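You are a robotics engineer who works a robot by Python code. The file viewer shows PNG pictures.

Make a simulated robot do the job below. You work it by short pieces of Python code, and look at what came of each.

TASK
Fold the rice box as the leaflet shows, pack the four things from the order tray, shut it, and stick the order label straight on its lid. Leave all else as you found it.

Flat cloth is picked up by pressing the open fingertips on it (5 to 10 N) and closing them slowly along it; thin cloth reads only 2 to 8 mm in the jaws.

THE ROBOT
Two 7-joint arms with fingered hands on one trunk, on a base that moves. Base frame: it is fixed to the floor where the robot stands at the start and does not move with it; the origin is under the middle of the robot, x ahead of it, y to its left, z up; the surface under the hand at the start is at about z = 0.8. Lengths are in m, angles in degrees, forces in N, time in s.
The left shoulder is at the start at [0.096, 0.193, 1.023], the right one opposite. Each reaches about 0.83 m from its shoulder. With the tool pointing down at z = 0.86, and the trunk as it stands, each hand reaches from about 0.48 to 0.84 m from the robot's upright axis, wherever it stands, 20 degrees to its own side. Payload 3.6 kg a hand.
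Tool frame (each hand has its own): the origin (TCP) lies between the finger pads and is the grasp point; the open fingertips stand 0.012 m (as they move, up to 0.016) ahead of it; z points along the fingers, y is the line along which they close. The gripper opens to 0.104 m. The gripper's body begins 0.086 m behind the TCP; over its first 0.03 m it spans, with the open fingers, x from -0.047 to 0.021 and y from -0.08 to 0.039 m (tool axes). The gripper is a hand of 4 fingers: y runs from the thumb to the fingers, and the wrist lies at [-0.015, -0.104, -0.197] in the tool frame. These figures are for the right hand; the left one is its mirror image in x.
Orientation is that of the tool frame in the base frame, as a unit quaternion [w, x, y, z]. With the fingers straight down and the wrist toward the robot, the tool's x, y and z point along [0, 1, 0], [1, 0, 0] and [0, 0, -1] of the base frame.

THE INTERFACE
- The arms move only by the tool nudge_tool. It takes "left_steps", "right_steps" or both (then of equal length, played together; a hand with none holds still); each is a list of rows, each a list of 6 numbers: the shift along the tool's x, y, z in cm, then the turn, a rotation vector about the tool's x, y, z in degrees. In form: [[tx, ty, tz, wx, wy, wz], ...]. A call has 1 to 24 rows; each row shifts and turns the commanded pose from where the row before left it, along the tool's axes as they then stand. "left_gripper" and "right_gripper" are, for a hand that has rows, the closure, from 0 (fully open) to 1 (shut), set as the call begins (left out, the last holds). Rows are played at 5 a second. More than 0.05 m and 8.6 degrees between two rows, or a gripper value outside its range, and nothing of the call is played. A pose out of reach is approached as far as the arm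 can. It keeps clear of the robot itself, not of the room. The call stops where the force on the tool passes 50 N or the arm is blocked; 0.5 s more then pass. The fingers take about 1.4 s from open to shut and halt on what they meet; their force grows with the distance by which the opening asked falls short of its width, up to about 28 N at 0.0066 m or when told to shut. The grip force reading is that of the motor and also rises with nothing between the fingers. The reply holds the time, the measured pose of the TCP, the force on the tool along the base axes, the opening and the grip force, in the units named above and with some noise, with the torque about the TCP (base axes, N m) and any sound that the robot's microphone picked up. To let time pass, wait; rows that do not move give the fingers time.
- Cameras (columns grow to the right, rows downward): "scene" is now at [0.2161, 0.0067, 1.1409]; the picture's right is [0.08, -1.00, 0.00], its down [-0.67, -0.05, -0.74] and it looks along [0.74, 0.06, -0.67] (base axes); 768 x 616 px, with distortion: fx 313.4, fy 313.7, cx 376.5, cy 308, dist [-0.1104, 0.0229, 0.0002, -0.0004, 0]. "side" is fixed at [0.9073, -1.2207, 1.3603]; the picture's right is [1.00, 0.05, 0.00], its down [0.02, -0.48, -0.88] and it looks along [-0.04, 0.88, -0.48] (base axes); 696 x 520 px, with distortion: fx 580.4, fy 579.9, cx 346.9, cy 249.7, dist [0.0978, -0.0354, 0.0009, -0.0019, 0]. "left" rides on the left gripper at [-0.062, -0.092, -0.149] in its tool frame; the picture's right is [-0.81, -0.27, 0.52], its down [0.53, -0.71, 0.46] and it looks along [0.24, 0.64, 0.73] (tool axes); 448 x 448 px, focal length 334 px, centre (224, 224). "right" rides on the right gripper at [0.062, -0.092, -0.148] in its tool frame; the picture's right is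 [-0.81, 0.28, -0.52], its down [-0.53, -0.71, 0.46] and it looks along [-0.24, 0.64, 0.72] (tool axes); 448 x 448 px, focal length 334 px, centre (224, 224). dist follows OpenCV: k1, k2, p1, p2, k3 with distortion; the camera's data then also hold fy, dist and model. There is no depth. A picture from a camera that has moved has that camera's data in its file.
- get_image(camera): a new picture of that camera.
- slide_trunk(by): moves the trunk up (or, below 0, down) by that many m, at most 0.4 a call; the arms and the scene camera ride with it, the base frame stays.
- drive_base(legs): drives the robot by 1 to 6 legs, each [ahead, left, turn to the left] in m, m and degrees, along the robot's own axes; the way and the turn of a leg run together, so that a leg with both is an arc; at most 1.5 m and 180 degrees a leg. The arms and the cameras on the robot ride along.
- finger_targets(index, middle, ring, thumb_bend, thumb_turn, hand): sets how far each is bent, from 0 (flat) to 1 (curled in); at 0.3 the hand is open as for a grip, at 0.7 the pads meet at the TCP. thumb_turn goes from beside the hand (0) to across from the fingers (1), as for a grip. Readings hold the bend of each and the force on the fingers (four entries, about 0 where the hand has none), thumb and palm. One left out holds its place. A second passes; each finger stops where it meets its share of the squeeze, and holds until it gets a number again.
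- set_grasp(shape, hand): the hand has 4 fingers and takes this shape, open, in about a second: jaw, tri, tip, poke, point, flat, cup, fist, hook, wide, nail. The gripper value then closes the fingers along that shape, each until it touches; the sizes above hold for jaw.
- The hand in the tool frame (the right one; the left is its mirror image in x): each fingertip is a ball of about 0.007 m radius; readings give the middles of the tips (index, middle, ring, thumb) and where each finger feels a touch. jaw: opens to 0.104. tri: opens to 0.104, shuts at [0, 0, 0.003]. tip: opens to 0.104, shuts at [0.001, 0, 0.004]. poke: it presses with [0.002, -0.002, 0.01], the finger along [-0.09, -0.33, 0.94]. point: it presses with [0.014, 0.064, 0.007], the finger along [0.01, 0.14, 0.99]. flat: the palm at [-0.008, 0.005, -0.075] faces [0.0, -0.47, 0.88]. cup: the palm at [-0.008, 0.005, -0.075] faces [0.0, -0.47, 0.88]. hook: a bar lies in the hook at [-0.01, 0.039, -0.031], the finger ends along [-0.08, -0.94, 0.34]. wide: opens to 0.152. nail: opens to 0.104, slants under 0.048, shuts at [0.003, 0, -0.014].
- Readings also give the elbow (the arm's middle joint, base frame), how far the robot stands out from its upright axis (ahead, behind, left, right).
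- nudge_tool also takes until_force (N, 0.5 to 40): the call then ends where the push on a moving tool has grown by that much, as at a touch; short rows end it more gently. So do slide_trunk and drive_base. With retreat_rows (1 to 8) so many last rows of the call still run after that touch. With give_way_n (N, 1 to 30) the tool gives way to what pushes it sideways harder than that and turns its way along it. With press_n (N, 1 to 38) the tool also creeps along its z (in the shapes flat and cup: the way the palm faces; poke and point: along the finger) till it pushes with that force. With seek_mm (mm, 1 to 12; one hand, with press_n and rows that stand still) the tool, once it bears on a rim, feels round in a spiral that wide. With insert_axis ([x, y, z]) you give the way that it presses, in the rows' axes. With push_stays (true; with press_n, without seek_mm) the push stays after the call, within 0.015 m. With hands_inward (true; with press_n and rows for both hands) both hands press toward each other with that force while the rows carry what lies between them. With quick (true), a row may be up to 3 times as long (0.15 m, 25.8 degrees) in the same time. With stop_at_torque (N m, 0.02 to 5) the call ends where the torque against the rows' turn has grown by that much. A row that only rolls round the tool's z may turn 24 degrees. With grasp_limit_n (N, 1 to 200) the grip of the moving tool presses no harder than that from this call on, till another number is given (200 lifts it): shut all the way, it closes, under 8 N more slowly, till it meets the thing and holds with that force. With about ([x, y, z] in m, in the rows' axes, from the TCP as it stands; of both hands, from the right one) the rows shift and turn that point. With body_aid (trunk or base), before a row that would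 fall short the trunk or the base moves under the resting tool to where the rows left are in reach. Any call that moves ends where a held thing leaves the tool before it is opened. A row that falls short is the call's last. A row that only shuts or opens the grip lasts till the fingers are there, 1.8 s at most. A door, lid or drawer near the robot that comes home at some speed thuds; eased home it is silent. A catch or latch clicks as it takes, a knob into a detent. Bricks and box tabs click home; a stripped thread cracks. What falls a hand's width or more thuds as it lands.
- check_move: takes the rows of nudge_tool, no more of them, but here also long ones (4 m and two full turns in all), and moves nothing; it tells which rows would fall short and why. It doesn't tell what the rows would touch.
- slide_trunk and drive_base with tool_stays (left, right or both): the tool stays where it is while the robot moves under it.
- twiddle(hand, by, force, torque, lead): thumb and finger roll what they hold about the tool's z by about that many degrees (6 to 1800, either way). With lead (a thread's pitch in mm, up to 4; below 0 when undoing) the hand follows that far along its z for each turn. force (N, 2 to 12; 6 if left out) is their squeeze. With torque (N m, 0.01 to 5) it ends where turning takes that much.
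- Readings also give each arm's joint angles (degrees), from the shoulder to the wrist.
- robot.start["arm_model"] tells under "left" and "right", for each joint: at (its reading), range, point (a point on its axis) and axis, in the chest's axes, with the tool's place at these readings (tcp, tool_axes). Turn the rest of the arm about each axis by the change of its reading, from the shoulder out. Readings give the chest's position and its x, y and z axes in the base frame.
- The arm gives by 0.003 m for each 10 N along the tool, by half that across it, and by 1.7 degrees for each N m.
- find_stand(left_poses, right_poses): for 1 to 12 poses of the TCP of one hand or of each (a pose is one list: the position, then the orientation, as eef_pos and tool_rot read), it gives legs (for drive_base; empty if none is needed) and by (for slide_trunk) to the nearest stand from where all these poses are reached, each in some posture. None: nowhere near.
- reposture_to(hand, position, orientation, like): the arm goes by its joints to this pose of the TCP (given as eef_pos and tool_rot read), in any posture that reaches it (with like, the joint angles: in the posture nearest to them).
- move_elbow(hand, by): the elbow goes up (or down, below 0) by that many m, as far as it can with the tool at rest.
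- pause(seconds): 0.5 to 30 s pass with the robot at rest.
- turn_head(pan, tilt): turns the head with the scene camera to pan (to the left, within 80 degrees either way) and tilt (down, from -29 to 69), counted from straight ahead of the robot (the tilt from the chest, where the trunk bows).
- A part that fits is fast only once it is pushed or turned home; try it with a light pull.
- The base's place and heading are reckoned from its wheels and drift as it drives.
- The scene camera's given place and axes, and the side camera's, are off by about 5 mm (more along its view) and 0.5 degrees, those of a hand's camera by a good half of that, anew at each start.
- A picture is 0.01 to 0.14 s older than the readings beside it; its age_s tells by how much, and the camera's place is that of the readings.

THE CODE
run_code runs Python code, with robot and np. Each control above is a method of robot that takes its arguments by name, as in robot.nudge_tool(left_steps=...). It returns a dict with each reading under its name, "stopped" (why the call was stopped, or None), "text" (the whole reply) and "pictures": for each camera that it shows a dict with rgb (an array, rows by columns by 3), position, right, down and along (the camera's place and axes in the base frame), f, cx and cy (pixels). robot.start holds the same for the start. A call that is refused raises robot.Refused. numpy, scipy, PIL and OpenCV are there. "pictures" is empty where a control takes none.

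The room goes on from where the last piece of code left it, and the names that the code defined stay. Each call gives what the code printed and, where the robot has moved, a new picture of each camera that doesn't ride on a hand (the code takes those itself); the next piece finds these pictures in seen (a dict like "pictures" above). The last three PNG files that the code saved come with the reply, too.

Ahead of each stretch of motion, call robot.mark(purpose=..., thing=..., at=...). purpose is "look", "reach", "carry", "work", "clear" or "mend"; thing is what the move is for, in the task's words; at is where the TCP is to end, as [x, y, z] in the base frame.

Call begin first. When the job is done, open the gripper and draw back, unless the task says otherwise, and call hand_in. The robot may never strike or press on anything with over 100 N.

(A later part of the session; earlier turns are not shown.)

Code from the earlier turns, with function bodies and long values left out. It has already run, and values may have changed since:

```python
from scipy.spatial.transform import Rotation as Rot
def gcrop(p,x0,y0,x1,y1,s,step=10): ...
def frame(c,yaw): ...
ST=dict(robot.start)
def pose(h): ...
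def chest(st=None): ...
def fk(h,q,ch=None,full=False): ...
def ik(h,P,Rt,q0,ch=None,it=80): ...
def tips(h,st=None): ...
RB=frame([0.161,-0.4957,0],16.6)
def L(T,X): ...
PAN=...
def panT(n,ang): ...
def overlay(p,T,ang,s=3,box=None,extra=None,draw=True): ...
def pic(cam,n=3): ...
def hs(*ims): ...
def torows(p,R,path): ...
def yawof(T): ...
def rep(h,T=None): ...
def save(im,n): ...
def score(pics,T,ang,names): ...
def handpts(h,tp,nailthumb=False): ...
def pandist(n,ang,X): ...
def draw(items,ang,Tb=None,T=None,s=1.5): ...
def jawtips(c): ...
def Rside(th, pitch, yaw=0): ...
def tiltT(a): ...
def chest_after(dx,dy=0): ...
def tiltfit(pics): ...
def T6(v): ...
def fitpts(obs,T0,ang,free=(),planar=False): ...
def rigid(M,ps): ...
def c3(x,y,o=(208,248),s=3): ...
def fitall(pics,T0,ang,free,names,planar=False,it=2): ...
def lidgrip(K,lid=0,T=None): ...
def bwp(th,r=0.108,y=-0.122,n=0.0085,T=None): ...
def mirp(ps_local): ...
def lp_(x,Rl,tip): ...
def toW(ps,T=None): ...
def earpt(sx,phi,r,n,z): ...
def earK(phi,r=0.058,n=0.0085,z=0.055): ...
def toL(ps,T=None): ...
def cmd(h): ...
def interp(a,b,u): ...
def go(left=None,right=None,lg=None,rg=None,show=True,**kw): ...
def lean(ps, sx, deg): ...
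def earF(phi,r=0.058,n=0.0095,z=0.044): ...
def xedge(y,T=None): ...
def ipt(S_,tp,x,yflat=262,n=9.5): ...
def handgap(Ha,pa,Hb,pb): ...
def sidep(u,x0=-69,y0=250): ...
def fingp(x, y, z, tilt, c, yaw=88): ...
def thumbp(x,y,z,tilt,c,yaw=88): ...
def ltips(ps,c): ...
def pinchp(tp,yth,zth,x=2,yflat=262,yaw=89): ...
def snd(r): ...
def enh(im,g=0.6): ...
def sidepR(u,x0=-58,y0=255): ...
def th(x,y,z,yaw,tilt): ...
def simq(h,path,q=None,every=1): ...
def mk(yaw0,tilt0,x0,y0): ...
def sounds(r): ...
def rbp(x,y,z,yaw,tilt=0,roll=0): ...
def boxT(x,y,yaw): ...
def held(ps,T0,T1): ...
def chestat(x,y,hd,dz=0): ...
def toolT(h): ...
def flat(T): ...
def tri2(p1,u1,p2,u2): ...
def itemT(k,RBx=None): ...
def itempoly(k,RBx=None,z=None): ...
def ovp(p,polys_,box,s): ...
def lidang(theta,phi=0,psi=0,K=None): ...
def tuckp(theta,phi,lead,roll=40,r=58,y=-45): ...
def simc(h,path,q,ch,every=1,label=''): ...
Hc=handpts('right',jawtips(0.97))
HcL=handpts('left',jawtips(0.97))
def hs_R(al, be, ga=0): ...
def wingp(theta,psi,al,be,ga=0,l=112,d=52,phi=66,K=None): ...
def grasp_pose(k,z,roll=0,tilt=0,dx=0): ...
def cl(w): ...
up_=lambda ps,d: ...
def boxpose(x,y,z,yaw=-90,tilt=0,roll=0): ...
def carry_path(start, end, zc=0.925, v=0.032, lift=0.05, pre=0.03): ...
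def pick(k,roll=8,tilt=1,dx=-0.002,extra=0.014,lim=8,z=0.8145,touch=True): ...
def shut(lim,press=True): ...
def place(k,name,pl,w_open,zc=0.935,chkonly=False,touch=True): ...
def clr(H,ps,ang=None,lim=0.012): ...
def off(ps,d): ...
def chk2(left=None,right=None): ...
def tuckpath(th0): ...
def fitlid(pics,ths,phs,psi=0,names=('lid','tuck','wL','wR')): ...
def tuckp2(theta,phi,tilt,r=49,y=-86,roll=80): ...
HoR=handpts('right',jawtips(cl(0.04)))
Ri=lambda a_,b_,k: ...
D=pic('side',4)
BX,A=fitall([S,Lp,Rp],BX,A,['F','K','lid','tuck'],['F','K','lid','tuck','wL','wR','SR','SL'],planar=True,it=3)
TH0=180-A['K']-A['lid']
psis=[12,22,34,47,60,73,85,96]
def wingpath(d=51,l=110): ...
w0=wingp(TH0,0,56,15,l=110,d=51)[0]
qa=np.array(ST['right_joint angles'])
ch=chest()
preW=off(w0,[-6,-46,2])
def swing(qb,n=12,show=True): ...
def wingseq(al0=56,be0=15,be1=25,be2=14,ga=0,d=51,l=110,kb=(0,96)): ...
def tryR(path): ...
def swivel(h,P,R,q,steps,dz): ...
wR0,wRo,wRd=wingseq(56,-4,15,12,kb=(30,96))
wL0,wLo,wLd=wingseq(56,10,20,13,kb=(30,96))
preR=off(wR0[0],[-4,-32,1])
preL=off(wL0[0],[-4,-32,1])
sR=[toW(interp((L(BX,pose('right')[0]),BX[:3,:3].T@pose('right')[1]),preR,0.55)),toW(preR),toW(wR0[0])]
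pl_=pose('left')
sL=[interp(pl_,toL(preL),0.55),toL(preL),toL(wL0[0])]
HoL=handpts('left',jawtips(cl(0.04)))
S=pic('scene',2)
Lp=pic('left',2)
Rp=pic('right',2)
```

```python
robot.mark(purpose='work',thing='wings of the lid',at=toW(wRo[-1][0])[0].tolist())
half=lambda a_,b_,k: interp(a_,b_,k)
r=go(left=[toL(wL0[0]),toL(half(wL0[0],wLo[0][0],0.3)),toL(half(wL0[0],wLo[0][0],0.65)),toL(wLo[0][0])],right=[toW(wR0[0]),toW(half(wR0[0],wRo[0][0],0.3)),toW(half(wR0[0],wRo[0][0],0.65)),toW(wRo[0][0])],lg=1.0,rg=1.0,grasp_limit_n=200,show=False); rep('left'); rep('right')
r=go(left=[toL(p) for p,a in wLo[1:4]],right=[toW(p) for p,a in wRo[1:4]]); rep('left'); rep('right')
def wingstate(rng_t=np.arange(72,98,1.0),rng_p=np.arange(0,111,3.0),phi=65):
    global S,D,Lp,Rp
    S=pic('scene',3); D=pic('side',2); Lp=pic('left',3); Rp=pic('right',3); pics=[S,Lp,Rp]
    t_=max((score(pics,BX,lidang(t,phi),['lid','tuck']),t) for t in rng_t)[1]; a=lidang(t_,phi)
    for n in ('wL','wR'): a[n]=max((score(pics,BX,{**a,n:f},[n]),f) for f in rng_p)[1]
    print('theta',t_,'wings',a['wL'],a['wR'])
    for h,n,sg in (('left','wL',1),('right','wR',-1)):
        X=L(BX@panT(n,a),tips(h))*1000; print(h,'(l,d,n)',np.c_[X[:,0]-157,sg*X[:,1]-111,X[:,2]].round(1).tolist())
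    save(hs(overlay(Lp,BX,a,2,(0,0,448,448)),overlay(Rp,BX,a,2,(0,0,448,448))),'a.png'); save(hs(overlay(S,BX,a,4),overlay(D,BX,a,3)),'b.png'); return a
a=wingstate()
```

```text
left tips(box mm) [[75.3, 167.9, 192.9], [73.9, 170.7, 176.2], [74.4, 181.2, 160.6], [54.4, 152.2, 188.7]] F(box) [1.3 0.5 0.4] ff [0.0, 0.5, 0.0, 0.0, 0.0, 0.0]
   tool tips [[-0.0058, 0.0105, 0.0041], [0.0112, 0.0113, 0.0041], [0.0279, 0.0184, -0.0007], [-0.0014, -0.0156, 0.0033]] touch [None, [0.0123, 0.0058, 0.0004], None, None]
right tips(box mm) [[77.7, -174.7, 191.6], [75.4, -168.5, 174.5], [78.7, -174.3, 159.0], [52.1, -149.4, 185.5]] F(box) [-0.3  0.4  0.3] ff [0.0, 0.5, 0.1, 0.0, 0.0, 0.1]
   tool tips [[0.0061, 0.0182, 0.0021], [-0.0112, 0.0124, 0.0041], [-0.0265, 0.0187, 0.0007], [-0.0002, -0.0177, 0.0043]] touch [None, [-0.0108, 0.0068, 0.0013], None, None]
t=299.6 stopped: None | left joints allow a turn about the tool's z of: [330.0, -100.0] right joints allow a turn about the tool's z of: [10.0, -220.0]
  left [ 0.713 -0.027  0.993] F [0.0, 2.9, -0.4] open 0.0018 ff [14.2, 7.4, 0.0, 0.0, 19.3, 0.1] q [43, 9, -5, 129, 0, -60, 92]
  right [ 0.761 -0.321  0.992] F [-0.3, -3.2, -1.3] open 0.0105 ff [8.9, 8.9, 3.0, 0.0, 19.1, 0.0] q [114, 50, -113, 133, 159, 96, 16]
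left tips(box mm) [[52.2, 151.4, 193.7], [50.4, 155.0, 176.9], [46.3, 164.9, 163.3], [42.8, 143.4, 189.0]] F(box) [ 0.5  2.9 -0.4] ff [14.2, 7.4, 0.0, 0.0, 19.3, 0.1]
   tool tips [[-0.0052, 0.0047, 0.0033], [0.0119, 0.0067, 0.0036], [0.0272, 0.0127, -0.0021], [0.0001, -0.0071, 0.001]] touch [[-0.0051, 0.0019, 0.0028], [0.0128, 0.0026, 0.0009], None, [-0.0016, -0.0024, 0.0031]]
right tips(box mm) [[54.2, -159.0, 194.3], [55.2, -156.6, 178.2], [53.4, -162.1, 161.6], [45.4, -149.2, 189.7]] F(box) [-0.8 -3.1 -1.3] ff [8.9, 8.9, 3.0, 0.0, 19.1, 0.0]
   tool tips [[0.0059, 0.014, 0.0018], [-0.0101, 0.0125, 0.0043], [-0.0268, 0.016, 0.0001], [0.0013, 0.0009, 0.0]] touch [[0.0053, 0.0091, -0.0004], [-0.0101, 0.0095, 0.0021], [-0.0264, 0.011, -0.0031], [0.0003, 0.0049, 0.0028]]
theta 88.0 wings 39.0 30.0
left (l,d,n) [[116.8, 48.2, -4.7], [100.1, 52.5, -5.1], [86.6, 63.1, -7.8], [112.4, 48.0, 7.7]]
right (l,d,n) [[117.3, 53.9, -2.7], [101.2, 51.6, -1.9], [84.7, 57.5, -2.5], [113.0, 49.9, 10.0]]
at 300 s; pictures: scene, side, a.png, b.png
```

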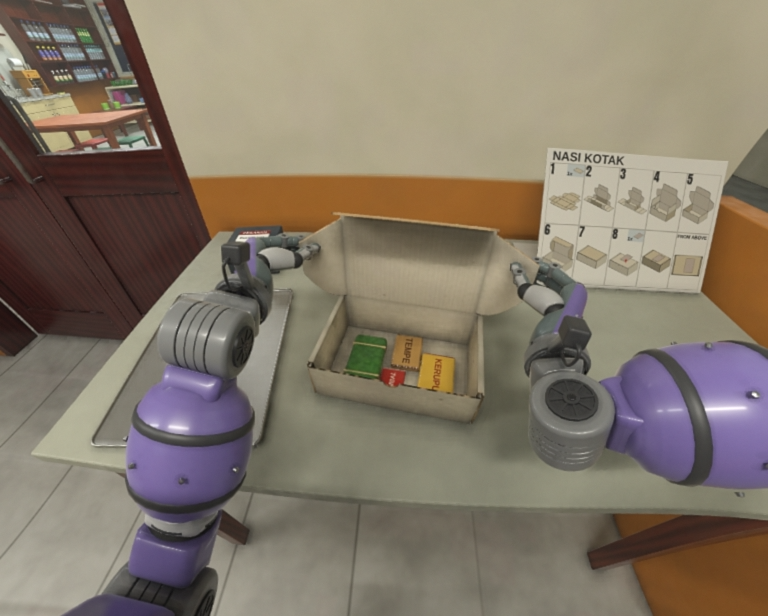

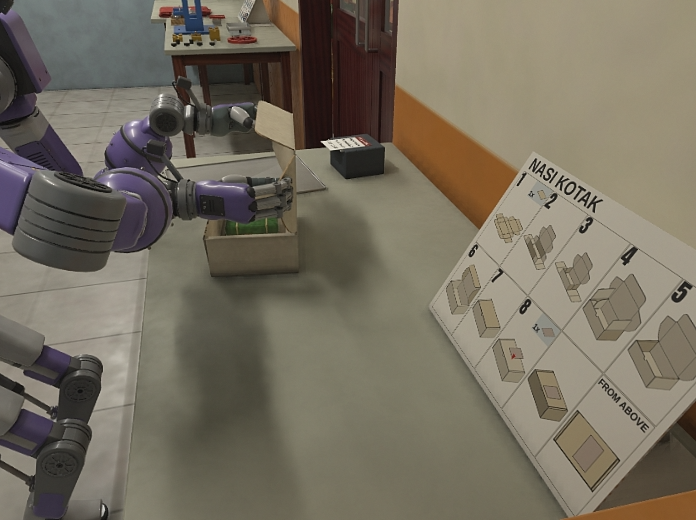

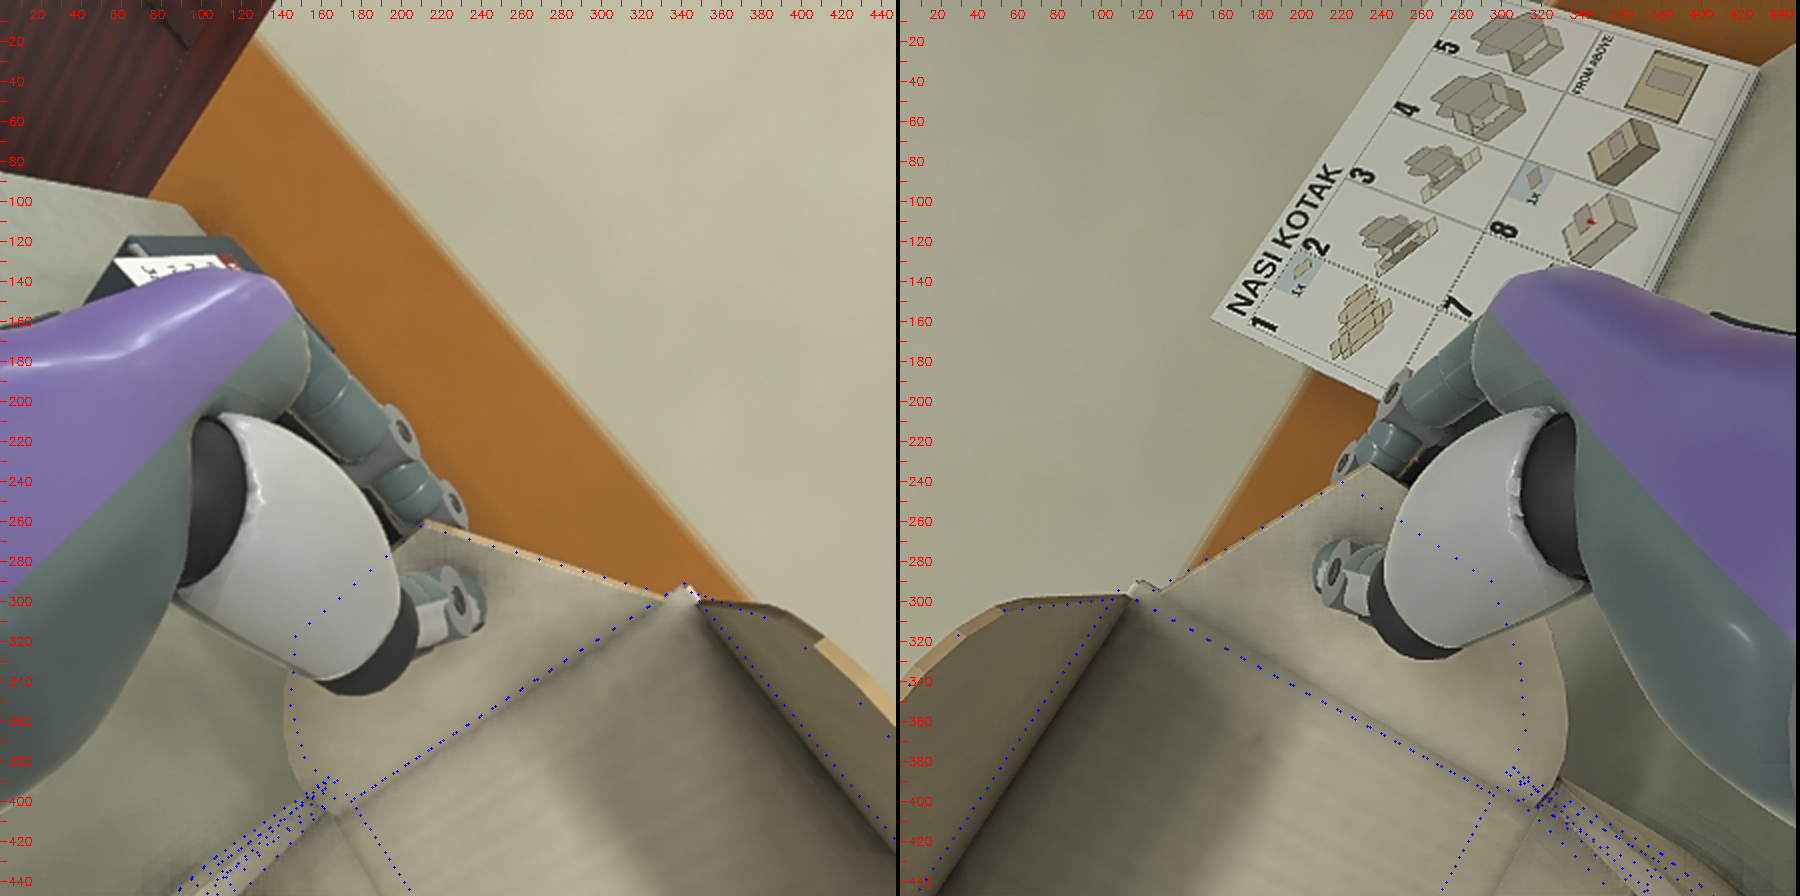

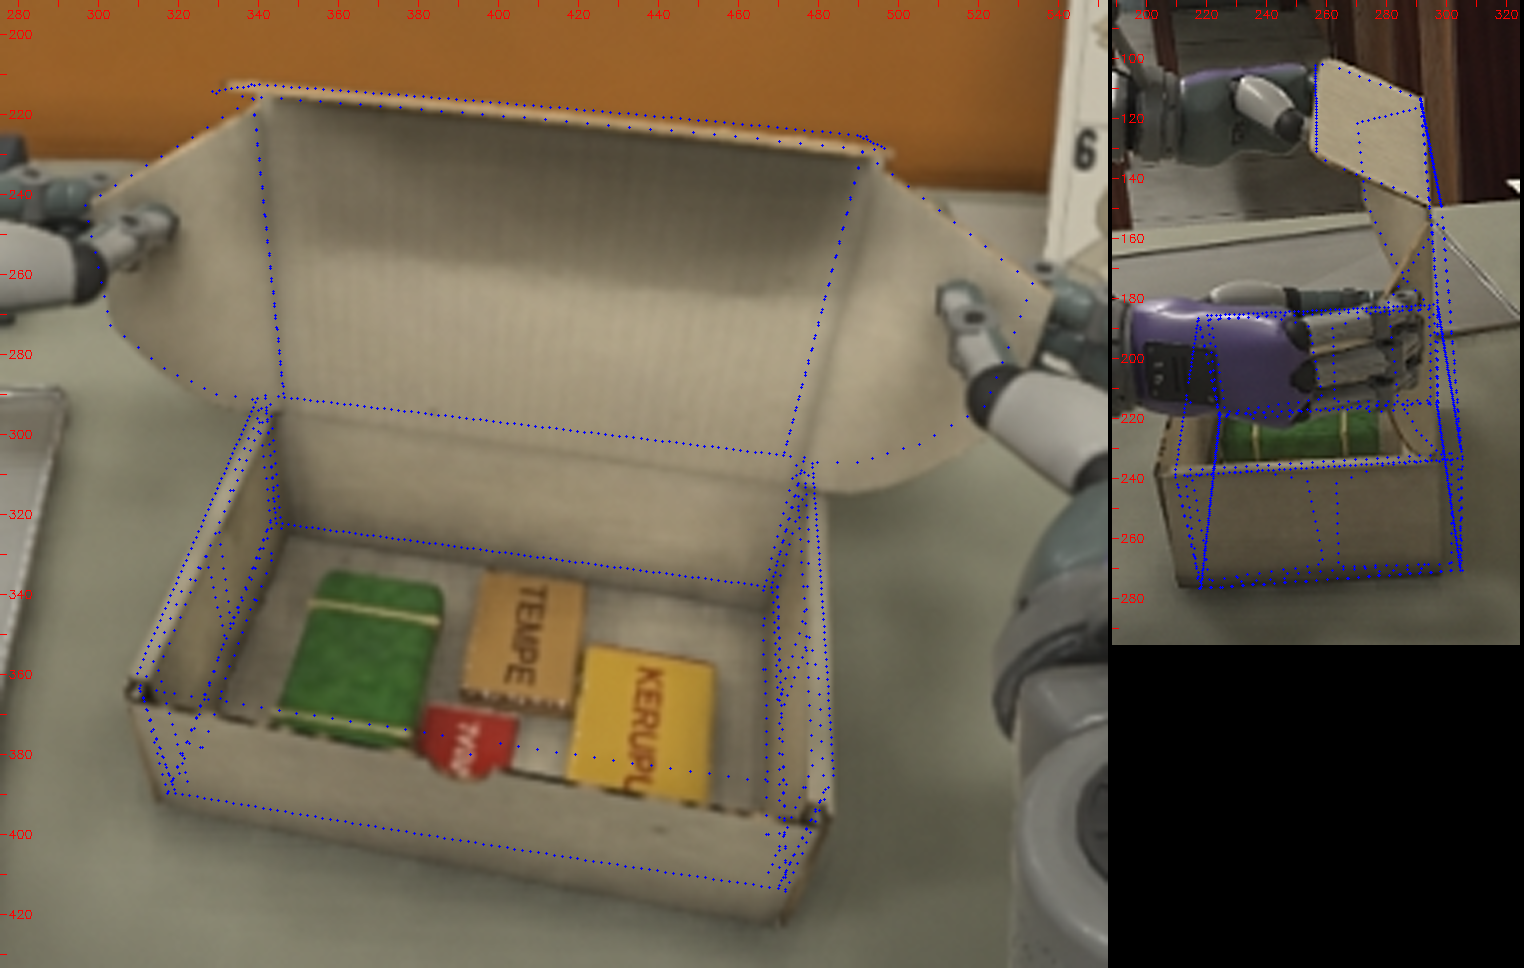

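```python
def fullfit(T0,a0,free=('lid','wL','wR','tuck'),names=('F','K','lid','tuck','wL','wR','SR','SL'),pics=None):
    T,a_=fitall(pics or [S,Lp,Rp,D],T0,a0,list(free),list(names),planar=True,it=4); print('theta',round(180-a_['K']-a_['lid'],1)); return T,a_
def wingtips(a):
    for h,n,sg in (('left','wL',1),('right','wR',-1)):
        X=L(BX@panT(n,a),tips(h))*1000; print(h,'(l,d,n)',np.c_[X[:,0]-157,sg*X[:,1]-111,X[:,2]].round(1).tolist())
def show(a):
    save(hs(overlay(Lp,BX,a,2,(0,0,448,448)),overlay(Rp,BX,a,2,(0,0,448,448))),'a.png'); save(hs(overlay(S,BX,a,4),overlay(D,BX,a,3)),'b.png')
a=lidang(92,65); a.update(wL=44,wR=36)
BX,a=fullfit(BX@frame([-0.009,0,0],-2),a); wingtips(a); show(a)
```

```text
score 7.7 {'lid': 1.1, 'wL': 42.9, 'wR': 30.9, 'tuck': 67.9} moved [-2.5  0.4  0. ] 0.67
theta 91.8
left (l,d,n) [[115.0, 48.2, -8.8], [98.2, 51.7, -10.2], [84.4, 61.6, -14.1], [110.0, 48.3, 3.4]]
right (l,d,n) [[115.9, 49.1, -9.4], [99.9, 46.3, -9.4], [83.3, 51.6, -11.2], [111.0, 45.4, 3.2]]
at 300 s; pictures: a.png, b.png
```

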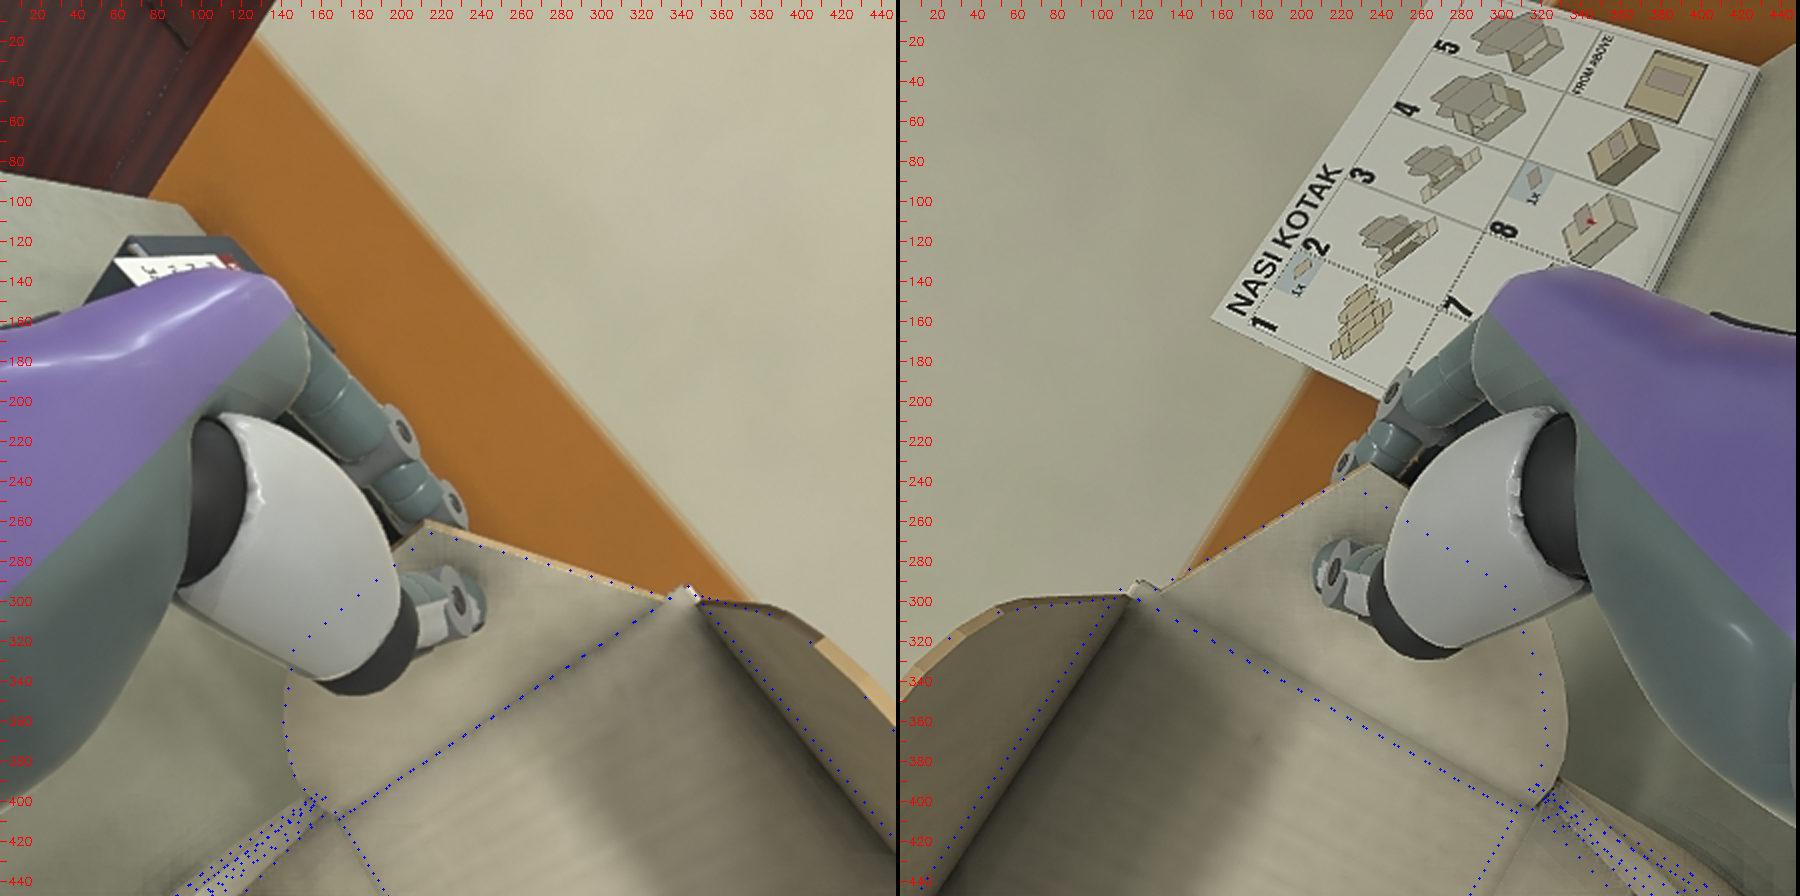

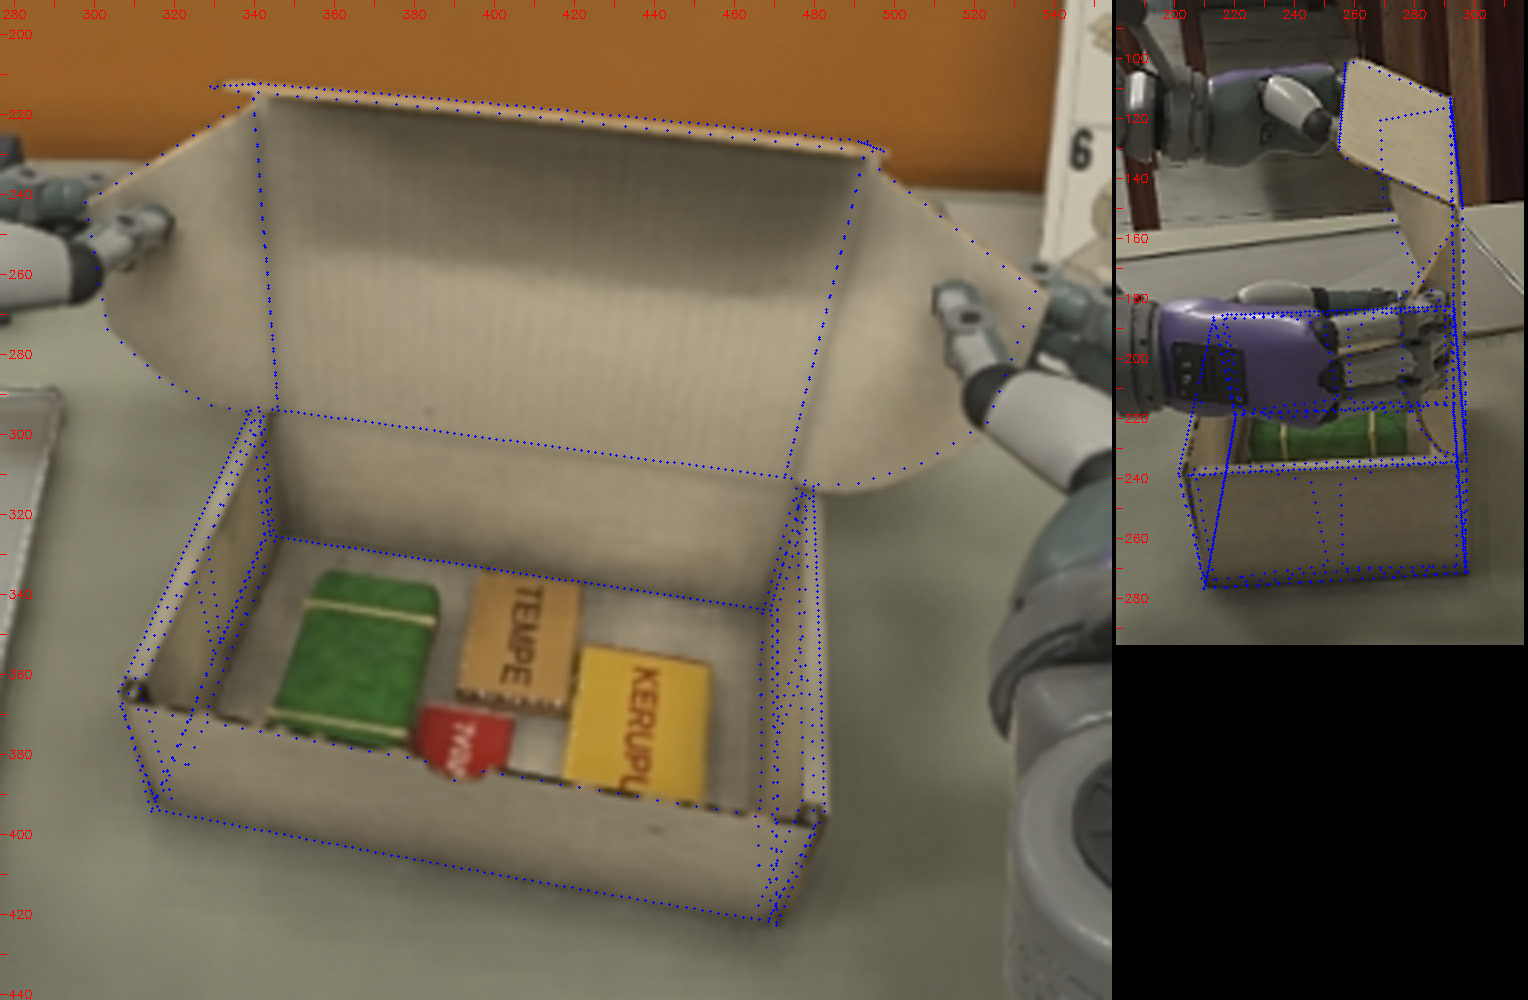

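```python
import inspect
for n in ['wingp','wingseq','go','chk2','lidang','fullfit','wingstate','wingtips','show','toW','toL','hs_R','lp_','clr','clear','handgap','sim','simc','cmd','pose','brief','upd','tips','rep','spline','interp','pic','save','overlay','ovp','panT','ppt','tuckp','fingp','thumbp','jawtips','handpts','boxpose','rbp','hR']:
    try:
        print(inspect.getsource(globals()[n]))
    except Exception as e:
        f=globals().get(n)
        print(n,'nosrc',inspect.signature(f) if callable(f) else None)
print(PAN.keys() if hasattr(PAN,'keys') else PAN)
print(A); print(a); print(BX)
```

```text
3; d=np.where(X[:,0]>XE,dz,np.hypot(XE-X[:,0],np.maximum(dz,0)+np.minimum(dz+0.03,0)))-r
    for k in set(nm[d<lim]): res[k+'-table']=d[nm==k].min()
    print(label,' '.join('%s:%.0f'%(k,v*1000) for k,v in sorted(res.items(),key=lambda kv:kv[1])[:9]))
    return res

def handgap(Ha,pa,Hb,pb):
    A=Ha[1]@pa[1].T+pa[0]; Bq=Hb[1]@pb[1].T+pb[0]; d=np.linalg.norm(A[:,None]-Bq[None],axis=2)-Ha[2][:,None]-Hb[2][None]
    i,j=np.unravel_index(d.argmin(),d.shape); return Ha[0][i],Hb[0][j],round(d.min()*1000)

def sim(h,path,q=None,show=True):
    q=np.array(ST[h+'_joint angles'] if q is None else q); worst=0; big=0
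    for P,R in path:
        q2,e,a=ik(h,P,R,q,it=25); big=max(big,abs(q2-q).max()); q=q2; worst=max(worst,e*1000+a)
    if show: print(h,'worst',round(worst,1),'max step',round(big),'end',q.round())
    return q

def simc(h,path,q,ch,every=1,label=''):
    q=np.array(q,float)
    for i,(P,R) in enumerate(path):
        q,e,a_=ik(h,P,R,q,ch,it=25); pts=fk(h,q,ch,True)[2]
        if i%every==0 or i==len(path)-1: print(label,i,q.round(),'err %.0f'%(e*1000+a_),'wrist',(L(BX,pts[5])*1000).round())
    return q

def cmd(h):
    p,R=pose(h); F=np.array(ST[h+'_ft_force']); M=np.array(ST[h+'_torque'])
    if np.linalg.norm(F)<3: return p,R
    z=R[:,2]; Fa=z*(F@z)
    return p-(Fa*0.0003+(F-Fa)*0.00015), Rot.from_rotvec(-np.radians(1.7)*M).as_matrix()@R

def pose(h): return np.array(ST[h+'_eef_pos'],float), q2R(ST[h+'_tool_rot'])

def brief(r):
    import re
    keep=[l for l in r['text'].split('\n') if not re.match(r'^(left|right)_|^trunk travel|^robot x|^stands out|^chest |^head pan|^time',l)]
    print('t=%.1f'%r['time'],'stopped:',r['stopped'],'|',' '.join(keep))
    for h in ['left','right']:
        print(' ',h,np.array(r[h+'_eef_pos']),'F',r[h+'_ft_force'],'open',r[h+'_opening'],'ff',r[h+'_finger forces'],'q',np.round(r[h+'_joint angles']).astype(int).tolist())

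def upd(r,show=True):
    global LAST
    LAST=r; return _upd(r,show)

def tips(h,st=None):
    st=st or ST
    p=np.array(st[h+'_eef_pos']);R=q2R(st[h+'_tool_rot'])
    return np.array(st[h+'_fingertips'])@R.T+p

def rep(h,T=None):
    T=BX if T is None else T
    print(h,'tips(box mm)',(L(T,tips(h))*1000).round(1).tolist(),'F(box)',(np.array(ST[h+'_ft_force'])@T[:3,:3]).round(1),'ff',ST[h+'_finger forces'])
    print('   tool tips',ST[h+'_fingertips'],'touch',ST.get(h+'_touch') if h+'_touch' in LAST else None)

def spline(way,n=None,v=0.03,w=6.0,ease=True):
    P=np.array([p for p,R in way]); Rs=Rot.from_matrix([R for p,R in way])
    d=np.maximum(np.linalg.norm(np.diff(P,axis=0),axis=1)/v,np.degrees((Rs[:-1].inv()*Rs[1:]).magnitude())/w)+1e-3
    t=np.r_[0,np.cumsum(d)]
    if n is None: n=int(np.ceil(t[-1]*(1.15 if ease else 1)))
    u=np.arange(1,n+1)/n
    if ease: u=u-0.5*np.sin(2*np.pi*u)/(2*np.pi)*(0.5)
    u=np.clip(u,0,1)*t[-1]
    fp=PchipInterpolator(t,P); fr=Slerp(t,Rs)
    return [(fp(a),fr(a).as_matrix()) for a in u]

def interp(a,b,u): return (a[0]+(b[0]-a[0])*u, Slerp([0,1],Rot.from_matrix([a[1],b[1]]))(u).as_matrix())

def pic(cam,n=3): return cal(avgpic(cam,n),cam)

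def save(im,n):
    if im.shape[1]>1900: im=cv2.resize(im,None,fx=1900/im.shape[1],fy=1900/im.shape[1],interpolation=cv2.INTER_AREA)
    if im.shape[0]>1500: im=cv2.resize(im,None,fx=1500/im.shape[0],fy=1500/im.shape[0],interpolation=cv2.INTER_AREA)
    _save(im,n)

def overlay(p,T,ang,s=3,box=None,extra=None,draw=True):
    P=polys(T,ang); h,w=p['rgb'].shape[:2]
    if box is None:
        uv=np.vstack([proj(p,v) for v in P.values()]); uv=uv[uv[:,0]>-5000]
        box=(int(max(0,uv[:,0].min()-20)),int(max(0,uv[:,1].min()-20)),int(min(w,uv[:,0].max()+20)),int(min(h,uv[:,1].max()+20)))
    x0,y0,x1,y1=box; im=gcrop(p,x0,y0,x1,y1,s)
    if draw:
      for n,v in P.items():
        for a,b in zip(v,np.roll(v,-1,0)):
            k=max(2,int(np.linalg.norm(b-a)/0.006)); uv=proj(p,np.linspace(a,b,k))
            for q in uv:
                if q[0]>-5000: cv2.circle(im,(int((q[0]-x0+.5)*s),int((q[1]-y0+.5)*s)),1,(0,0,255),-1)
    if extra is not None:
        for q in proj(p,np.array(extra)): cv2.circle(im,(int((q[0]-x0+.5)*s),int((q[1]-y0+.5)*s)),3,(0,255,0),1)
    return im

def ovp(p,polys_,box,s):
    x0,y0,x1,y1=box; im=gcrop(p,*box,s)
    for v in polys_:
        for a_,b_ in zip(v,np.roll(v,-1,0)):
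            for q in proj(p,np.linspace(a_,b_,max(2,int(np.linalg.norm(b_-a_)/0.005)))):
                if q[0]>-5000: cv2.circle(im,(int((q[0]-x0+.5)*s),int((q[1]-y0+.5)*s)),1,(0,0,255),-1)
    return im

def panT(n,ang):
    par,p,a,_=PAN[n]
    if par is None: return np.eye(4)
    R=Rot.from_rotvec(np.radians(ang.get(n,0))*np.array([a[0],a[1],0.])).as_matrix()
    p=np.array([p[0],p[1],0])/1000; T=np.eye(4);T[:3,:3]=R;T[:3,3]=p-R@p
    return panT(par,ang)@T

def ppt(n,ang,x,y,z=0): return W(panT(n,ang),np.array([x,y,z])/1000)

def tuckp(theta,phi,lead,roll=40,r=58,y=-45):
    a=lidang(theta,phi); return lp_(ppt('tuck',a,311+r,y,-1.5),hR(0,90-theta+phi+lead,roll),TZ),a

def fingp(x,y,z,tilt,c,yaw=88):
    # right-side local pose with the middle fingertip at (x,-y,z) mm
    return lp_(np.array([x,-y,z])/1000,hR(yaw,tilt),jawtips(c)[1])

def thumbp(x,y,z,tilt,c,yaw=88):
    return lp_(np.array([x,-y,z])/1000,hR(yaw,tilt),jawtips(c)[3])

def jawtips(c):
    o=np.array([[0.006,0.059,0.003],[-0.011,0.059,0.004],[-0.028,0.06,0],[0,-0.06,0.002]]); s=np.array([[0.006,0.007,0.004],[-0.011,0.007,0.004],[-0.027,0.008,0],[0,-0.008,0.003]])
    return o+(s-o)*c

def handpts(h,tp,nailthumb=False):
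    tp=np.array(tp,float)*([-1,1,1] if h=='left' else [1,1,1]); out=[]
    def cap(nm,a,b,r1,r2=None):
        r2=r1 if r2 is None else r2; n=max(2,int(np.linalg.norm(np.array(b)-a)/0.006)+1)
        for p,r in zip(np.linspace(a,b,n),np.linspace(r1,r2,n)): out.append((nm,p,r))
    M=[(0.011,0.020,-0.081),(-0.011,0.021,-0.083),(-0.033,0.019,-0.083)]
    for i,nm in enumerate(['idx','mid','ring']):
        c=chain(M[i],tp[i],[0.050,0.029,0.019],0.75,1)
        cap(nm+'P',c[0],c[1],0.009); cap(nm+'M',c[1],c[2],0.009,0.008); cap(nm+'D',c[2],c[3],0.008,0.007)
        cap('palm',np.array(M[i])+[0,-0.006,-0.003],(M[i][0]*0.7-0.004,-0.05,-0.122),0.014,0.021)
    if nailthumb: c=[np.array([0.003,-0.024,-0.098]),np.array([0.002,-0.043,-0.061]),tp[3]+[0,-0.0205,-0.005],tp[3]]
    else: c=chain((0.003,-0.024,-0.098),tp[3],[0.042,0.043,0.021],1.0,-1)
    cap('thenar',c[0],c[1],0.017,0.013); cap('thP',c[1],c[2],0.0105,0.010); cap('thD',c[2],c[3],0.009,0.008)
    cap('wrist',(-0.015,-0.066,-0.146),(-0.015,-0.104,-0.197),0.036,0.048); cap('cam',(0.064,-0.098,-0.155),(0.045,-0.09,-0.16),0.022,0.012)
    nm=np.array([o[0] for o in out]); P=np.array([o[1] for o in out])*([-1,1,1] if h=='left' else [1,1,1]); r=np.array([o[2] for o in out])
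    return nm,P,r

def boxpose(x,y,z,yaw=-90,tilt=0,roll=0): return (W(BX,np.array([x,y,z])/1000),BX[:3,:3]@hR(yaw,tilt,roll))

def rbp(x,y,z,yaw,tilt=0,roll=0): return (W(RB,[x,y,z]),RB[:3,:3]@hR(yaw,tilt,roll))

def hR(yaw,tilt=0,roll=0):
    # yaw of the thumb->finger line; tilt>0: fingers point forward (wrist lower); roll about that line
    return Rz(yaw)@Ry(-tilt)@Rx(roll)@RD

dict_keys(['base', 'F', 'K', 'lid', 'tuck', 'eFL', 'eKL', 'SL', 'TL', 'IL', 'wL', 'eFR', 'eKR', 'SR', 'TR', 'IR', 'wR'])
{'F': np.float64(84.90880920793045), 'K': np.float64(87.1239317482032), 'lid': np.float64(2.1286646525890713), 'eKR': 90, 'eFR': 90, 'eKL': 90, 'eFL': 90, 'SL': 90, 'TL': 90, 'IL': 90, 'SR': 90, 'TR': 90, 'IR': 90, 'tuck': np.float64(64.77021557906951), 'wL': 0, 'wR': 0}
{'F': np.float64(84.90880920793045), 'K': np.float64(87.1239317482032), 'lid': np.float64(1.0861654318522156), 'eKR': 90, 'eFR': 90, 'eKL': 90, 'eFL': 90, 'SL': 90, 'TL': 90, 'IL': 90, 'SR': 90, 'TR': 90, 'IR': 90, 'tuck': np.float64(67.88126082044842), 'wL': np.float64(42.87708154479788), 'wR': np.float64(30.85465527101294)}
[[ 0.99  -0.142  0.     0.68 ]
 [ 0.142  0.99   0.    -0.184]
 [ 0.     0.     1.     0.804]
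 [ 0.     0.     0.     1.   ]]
at 300 s; pictures: none, as the robot has not moved
```

```python
ps={c:pic(c,2) for c in ['scene','side','left','right']}
save(gcrop(ps['scene'],0,0,768,616,2),'s.png')
save(gcrop(ps['side'],100,60,560,420,3),'d.png')
save(hs([gcrop(ps['left'],0,0,448,448,2),gcrop(ps['right'],0,0,448,448,2)]) if True else None,'h.png')
rep('left');rep('right')
```

```text
Traceback (most recent call last):
  File "code139", line 4, in <module>
    save(hs([gcrop(ps['left'],0,0,448,448,2),gcrop(ps['right'],0,0,448,448,2)]) if True else None,'h.png')
         ~~^^^^^^^^^^^^^^^^^^^^^^^^^^^^^^^^^^^^^^^^^^^^^^^^^^^^^^^^^^^^^^^^^^^^
  File "code12", line 48, in hs
    H=max(i.shape[0] for i in ims); return np.hstack([cv2.copyMakeBorder(i,0,H-i.shape[0],0,4,0) for i in ims])
  File "code12", line 48, in <genexpr>
    H=max(i.shape[0] for i in ims); return np.hstack([cv2.copyMakeBorder(i,0,H-i.shape[0],0,4,0) for i in ims])
          ^^^^^^^
AttributeError: 'list' object has no attribute 'shape'
at 300 s; pictures: s.png, d.png
```

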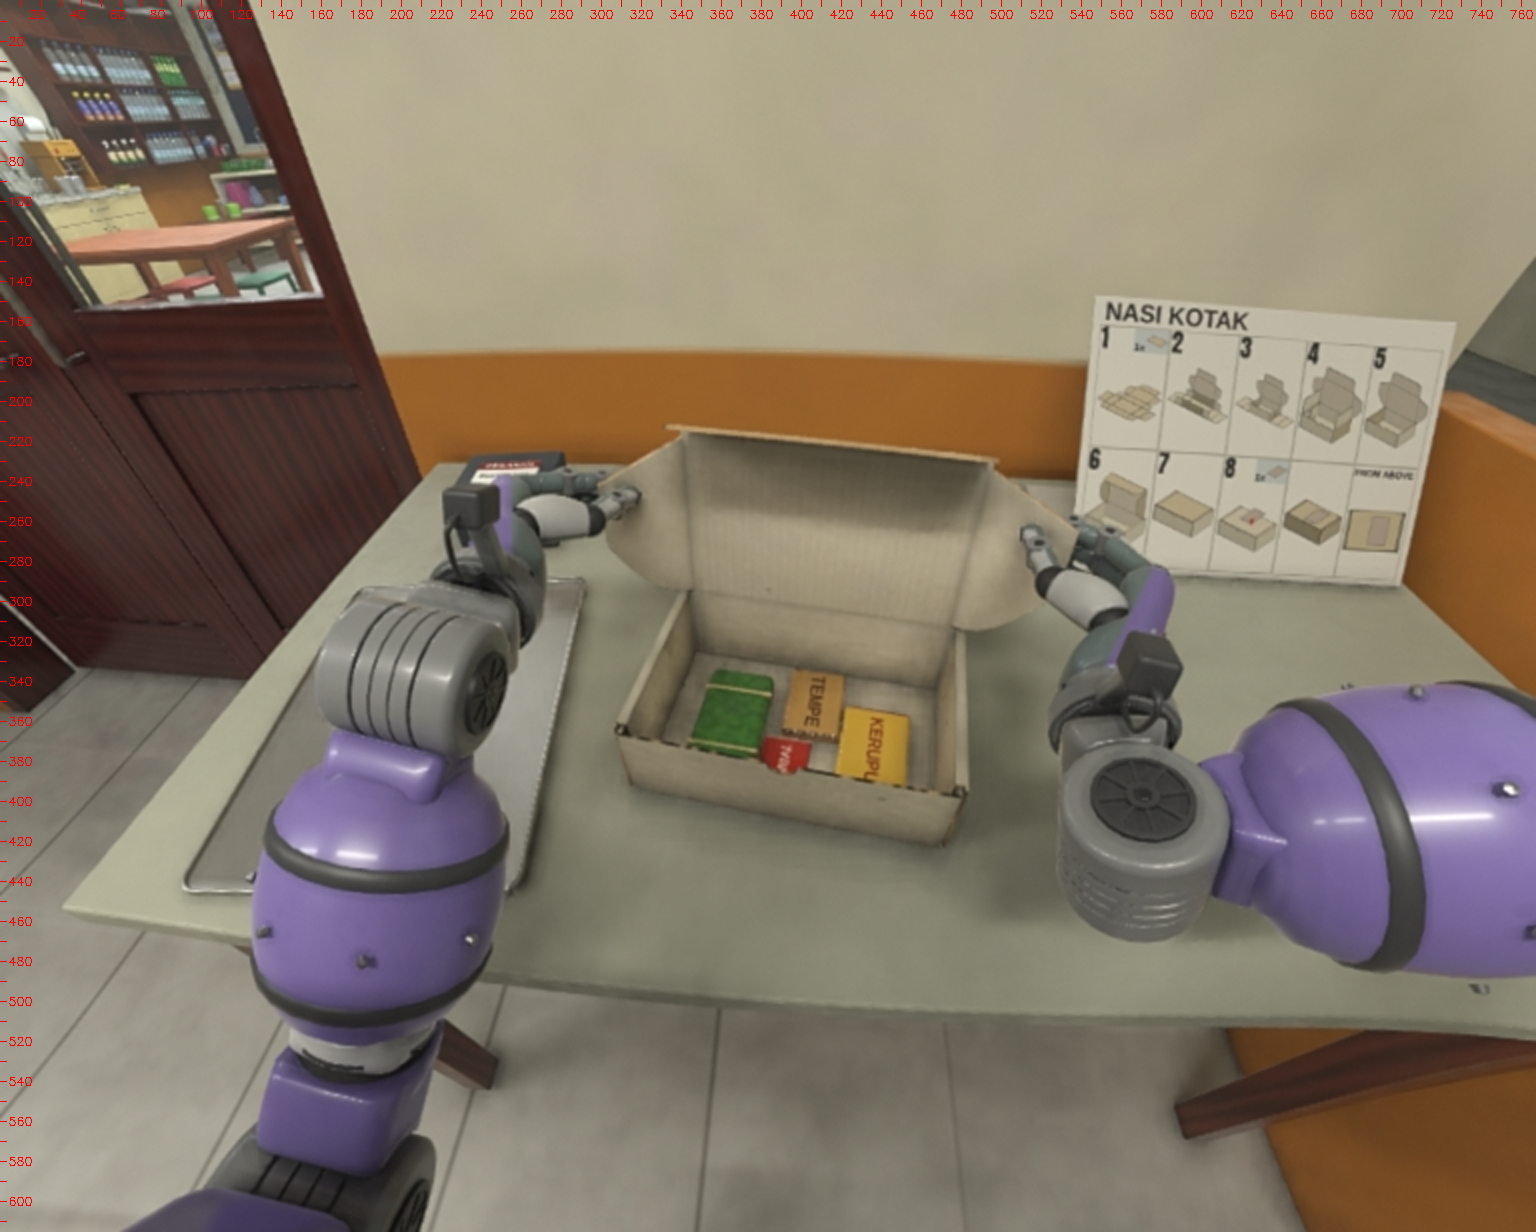

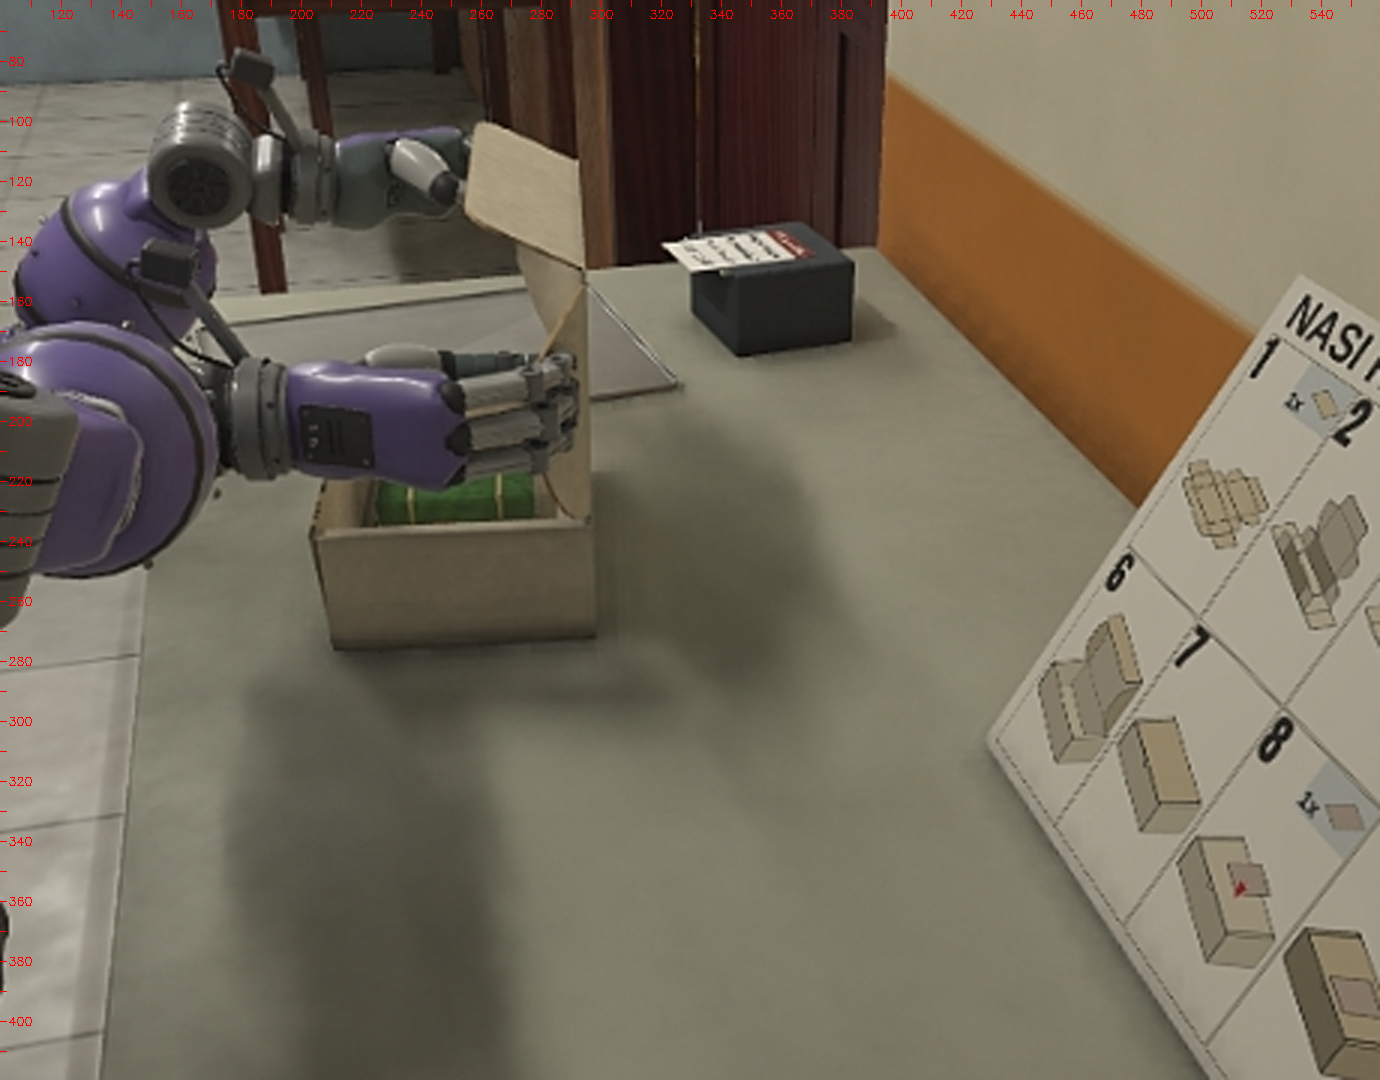

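```python
S,Lp,Rp,D=ps['scene'],ps['left'],ps['right'],ps['side']
T1,a=fullfit(BX,a); print(a, (L(BX,T1[:3,3])*1000).round(1), yawof(T1)-yawof(BX))
show(a); wingtips(a); rep('left');rep('right')
print(psis)
for h in ('left','right'):
    p,R=pose(h); print(h,(L(BX,p)*1000).round(1),(BX[:3,:3].T@R).round(2).tolist())
print(ST.keys())
```

```text
score 7.7 {'lid': 1.1, 'wL': 42.6, 'wR': 30.3, 'tuck': 67.9} moved [0. 0. 0.] -0.02
theta 91.8
{'F': np.float64(84.90880920793045), 'K': np.float64(87.1239317482032), 'lid': np.float64(1.0960227622117462), 'eKR': 90, 'eFR': 90, 'eKL': 90, 'eFL': 90, 'SL': 90, 'TL': 90, 'IL': 90, 'SR': 90, 'TR': 90, 'IR': 90, 'tuck': np.float64(67.89427246751004), 'wL': np.float64(42.59577467123466), 'wR': np.float64(30.31979615884936)} [0. 0. 0.] -0.02003827483242482
left (l,d,n) [[115.0, 48.2, -8.6], [98.2, 51.7, -10.0], [84.4, 61.6, -13.8], [110.0, 48.3, 3.6]]
right (l,d,n) [[115.9, 49.2, -9.0], [99.9, 46.4, -9.0], [83.3, 51.7, -10.7], [111.0, 45.4, 3.6]]
left tips(box mm) [[60.2, 152.3, 193.7], [58.3, 155.8, 176.9], [54.0, 165.7, 163.3], [51.0, 144.1, 189.0]] F(box) [ 0.4  2.9 -0.4] ff [14.2, 7.4, 0.0, 0.0, 19.3, 0.1]
   tool tips [[-0.0052, 0.0047, 0.0033], [0.0119, 0.0067, 0.0036], [0.0272, 0.0127, -0.0021], [0.0001, -0.0071, 0.001]] touch [[-0.0051, 0.0019, 0.0028], [0.0128, 0.0026, 0.0009], None, [-0.0016, -0.0024, 0.0031]]
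right tips(box mm) [[69.4, -158.0, 194.3], [70.3, -155.6, 178.2], [68.7, -161.1, 161.6], [60.3, -148.4, 189.7]] F(box) [-0.8 -3.1 -1.3] ff [8.9, 8.9, 3.0, 0.0, 19.1, 0.0]
   tool tips [[0.0059, 0.014, 0.0018], [-0.0101, 0.0125, 0.0043], [-0.0268, 0.016, 0.0001], [0.0013, 0.0009, 0.0]] touch [[0.0053, 0.0091, -0.0004], [-0.0101, 0.0095, 0.0021], [-0.0264, 0.011, -0.0031], [0.0003, 0.0049, 0.0028]]
[12, 22, 34, 47, 60, 73, 85, 96]
left [ 54.  150.6 189.3] [[-0.18, 0.53, 0.83], [0.12, 0.85, -0.52], [-0.98, 0.0, -0.22]]
right [  59.8 -147.6  188.4] [[0.02, 0.57, 0.82], [0.01, -0.82, 0.57], [1.0, 0.0, -0.02]]
dict_keys(['stopped', 'text', 'time', 'left_eef_pos', 'left_tool_rot', 'left_ft_force', 'left_torque', 'left_opening', 'left_finger_force', 'left_shape', 'left_bend', 'left_finger forces', 'left_fingertips', 'left_joint angles', 'left_elbow', 'right_eef_pos', 'right_tool_rot', 'right_ft_force', 'right_torque', 'right_opening', 'right_finger_force', 'right_shape', 'right_bend', 'right_finger forces', 'right_fingertips', 'right_joint angles', 'right_elbow', 'trunk travel left (down, up)', 'robot x, y, heading', 'stands out', 'chest position', 'chest axes', 'head pan, tilt', 'pictures', 'arm_model', "left joints allow a turn about the tool's z of", 'left_touch', 'stopped in row 4 (left hand)', 'left_still pressing with', 'right hand out of reach, approached as far as the arm can', "right joints allow a turn about the tool's z of", 'left_mean force', 'right_mean force', 'right_touch', 'right_still pressing with', 'stopped in row 3 (left hand)', 'stopped in row 2 (left hand)', 'stopped in row 1 (left hand)', 'heard'])
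at 300 s; pictures: a.png, b.png
```

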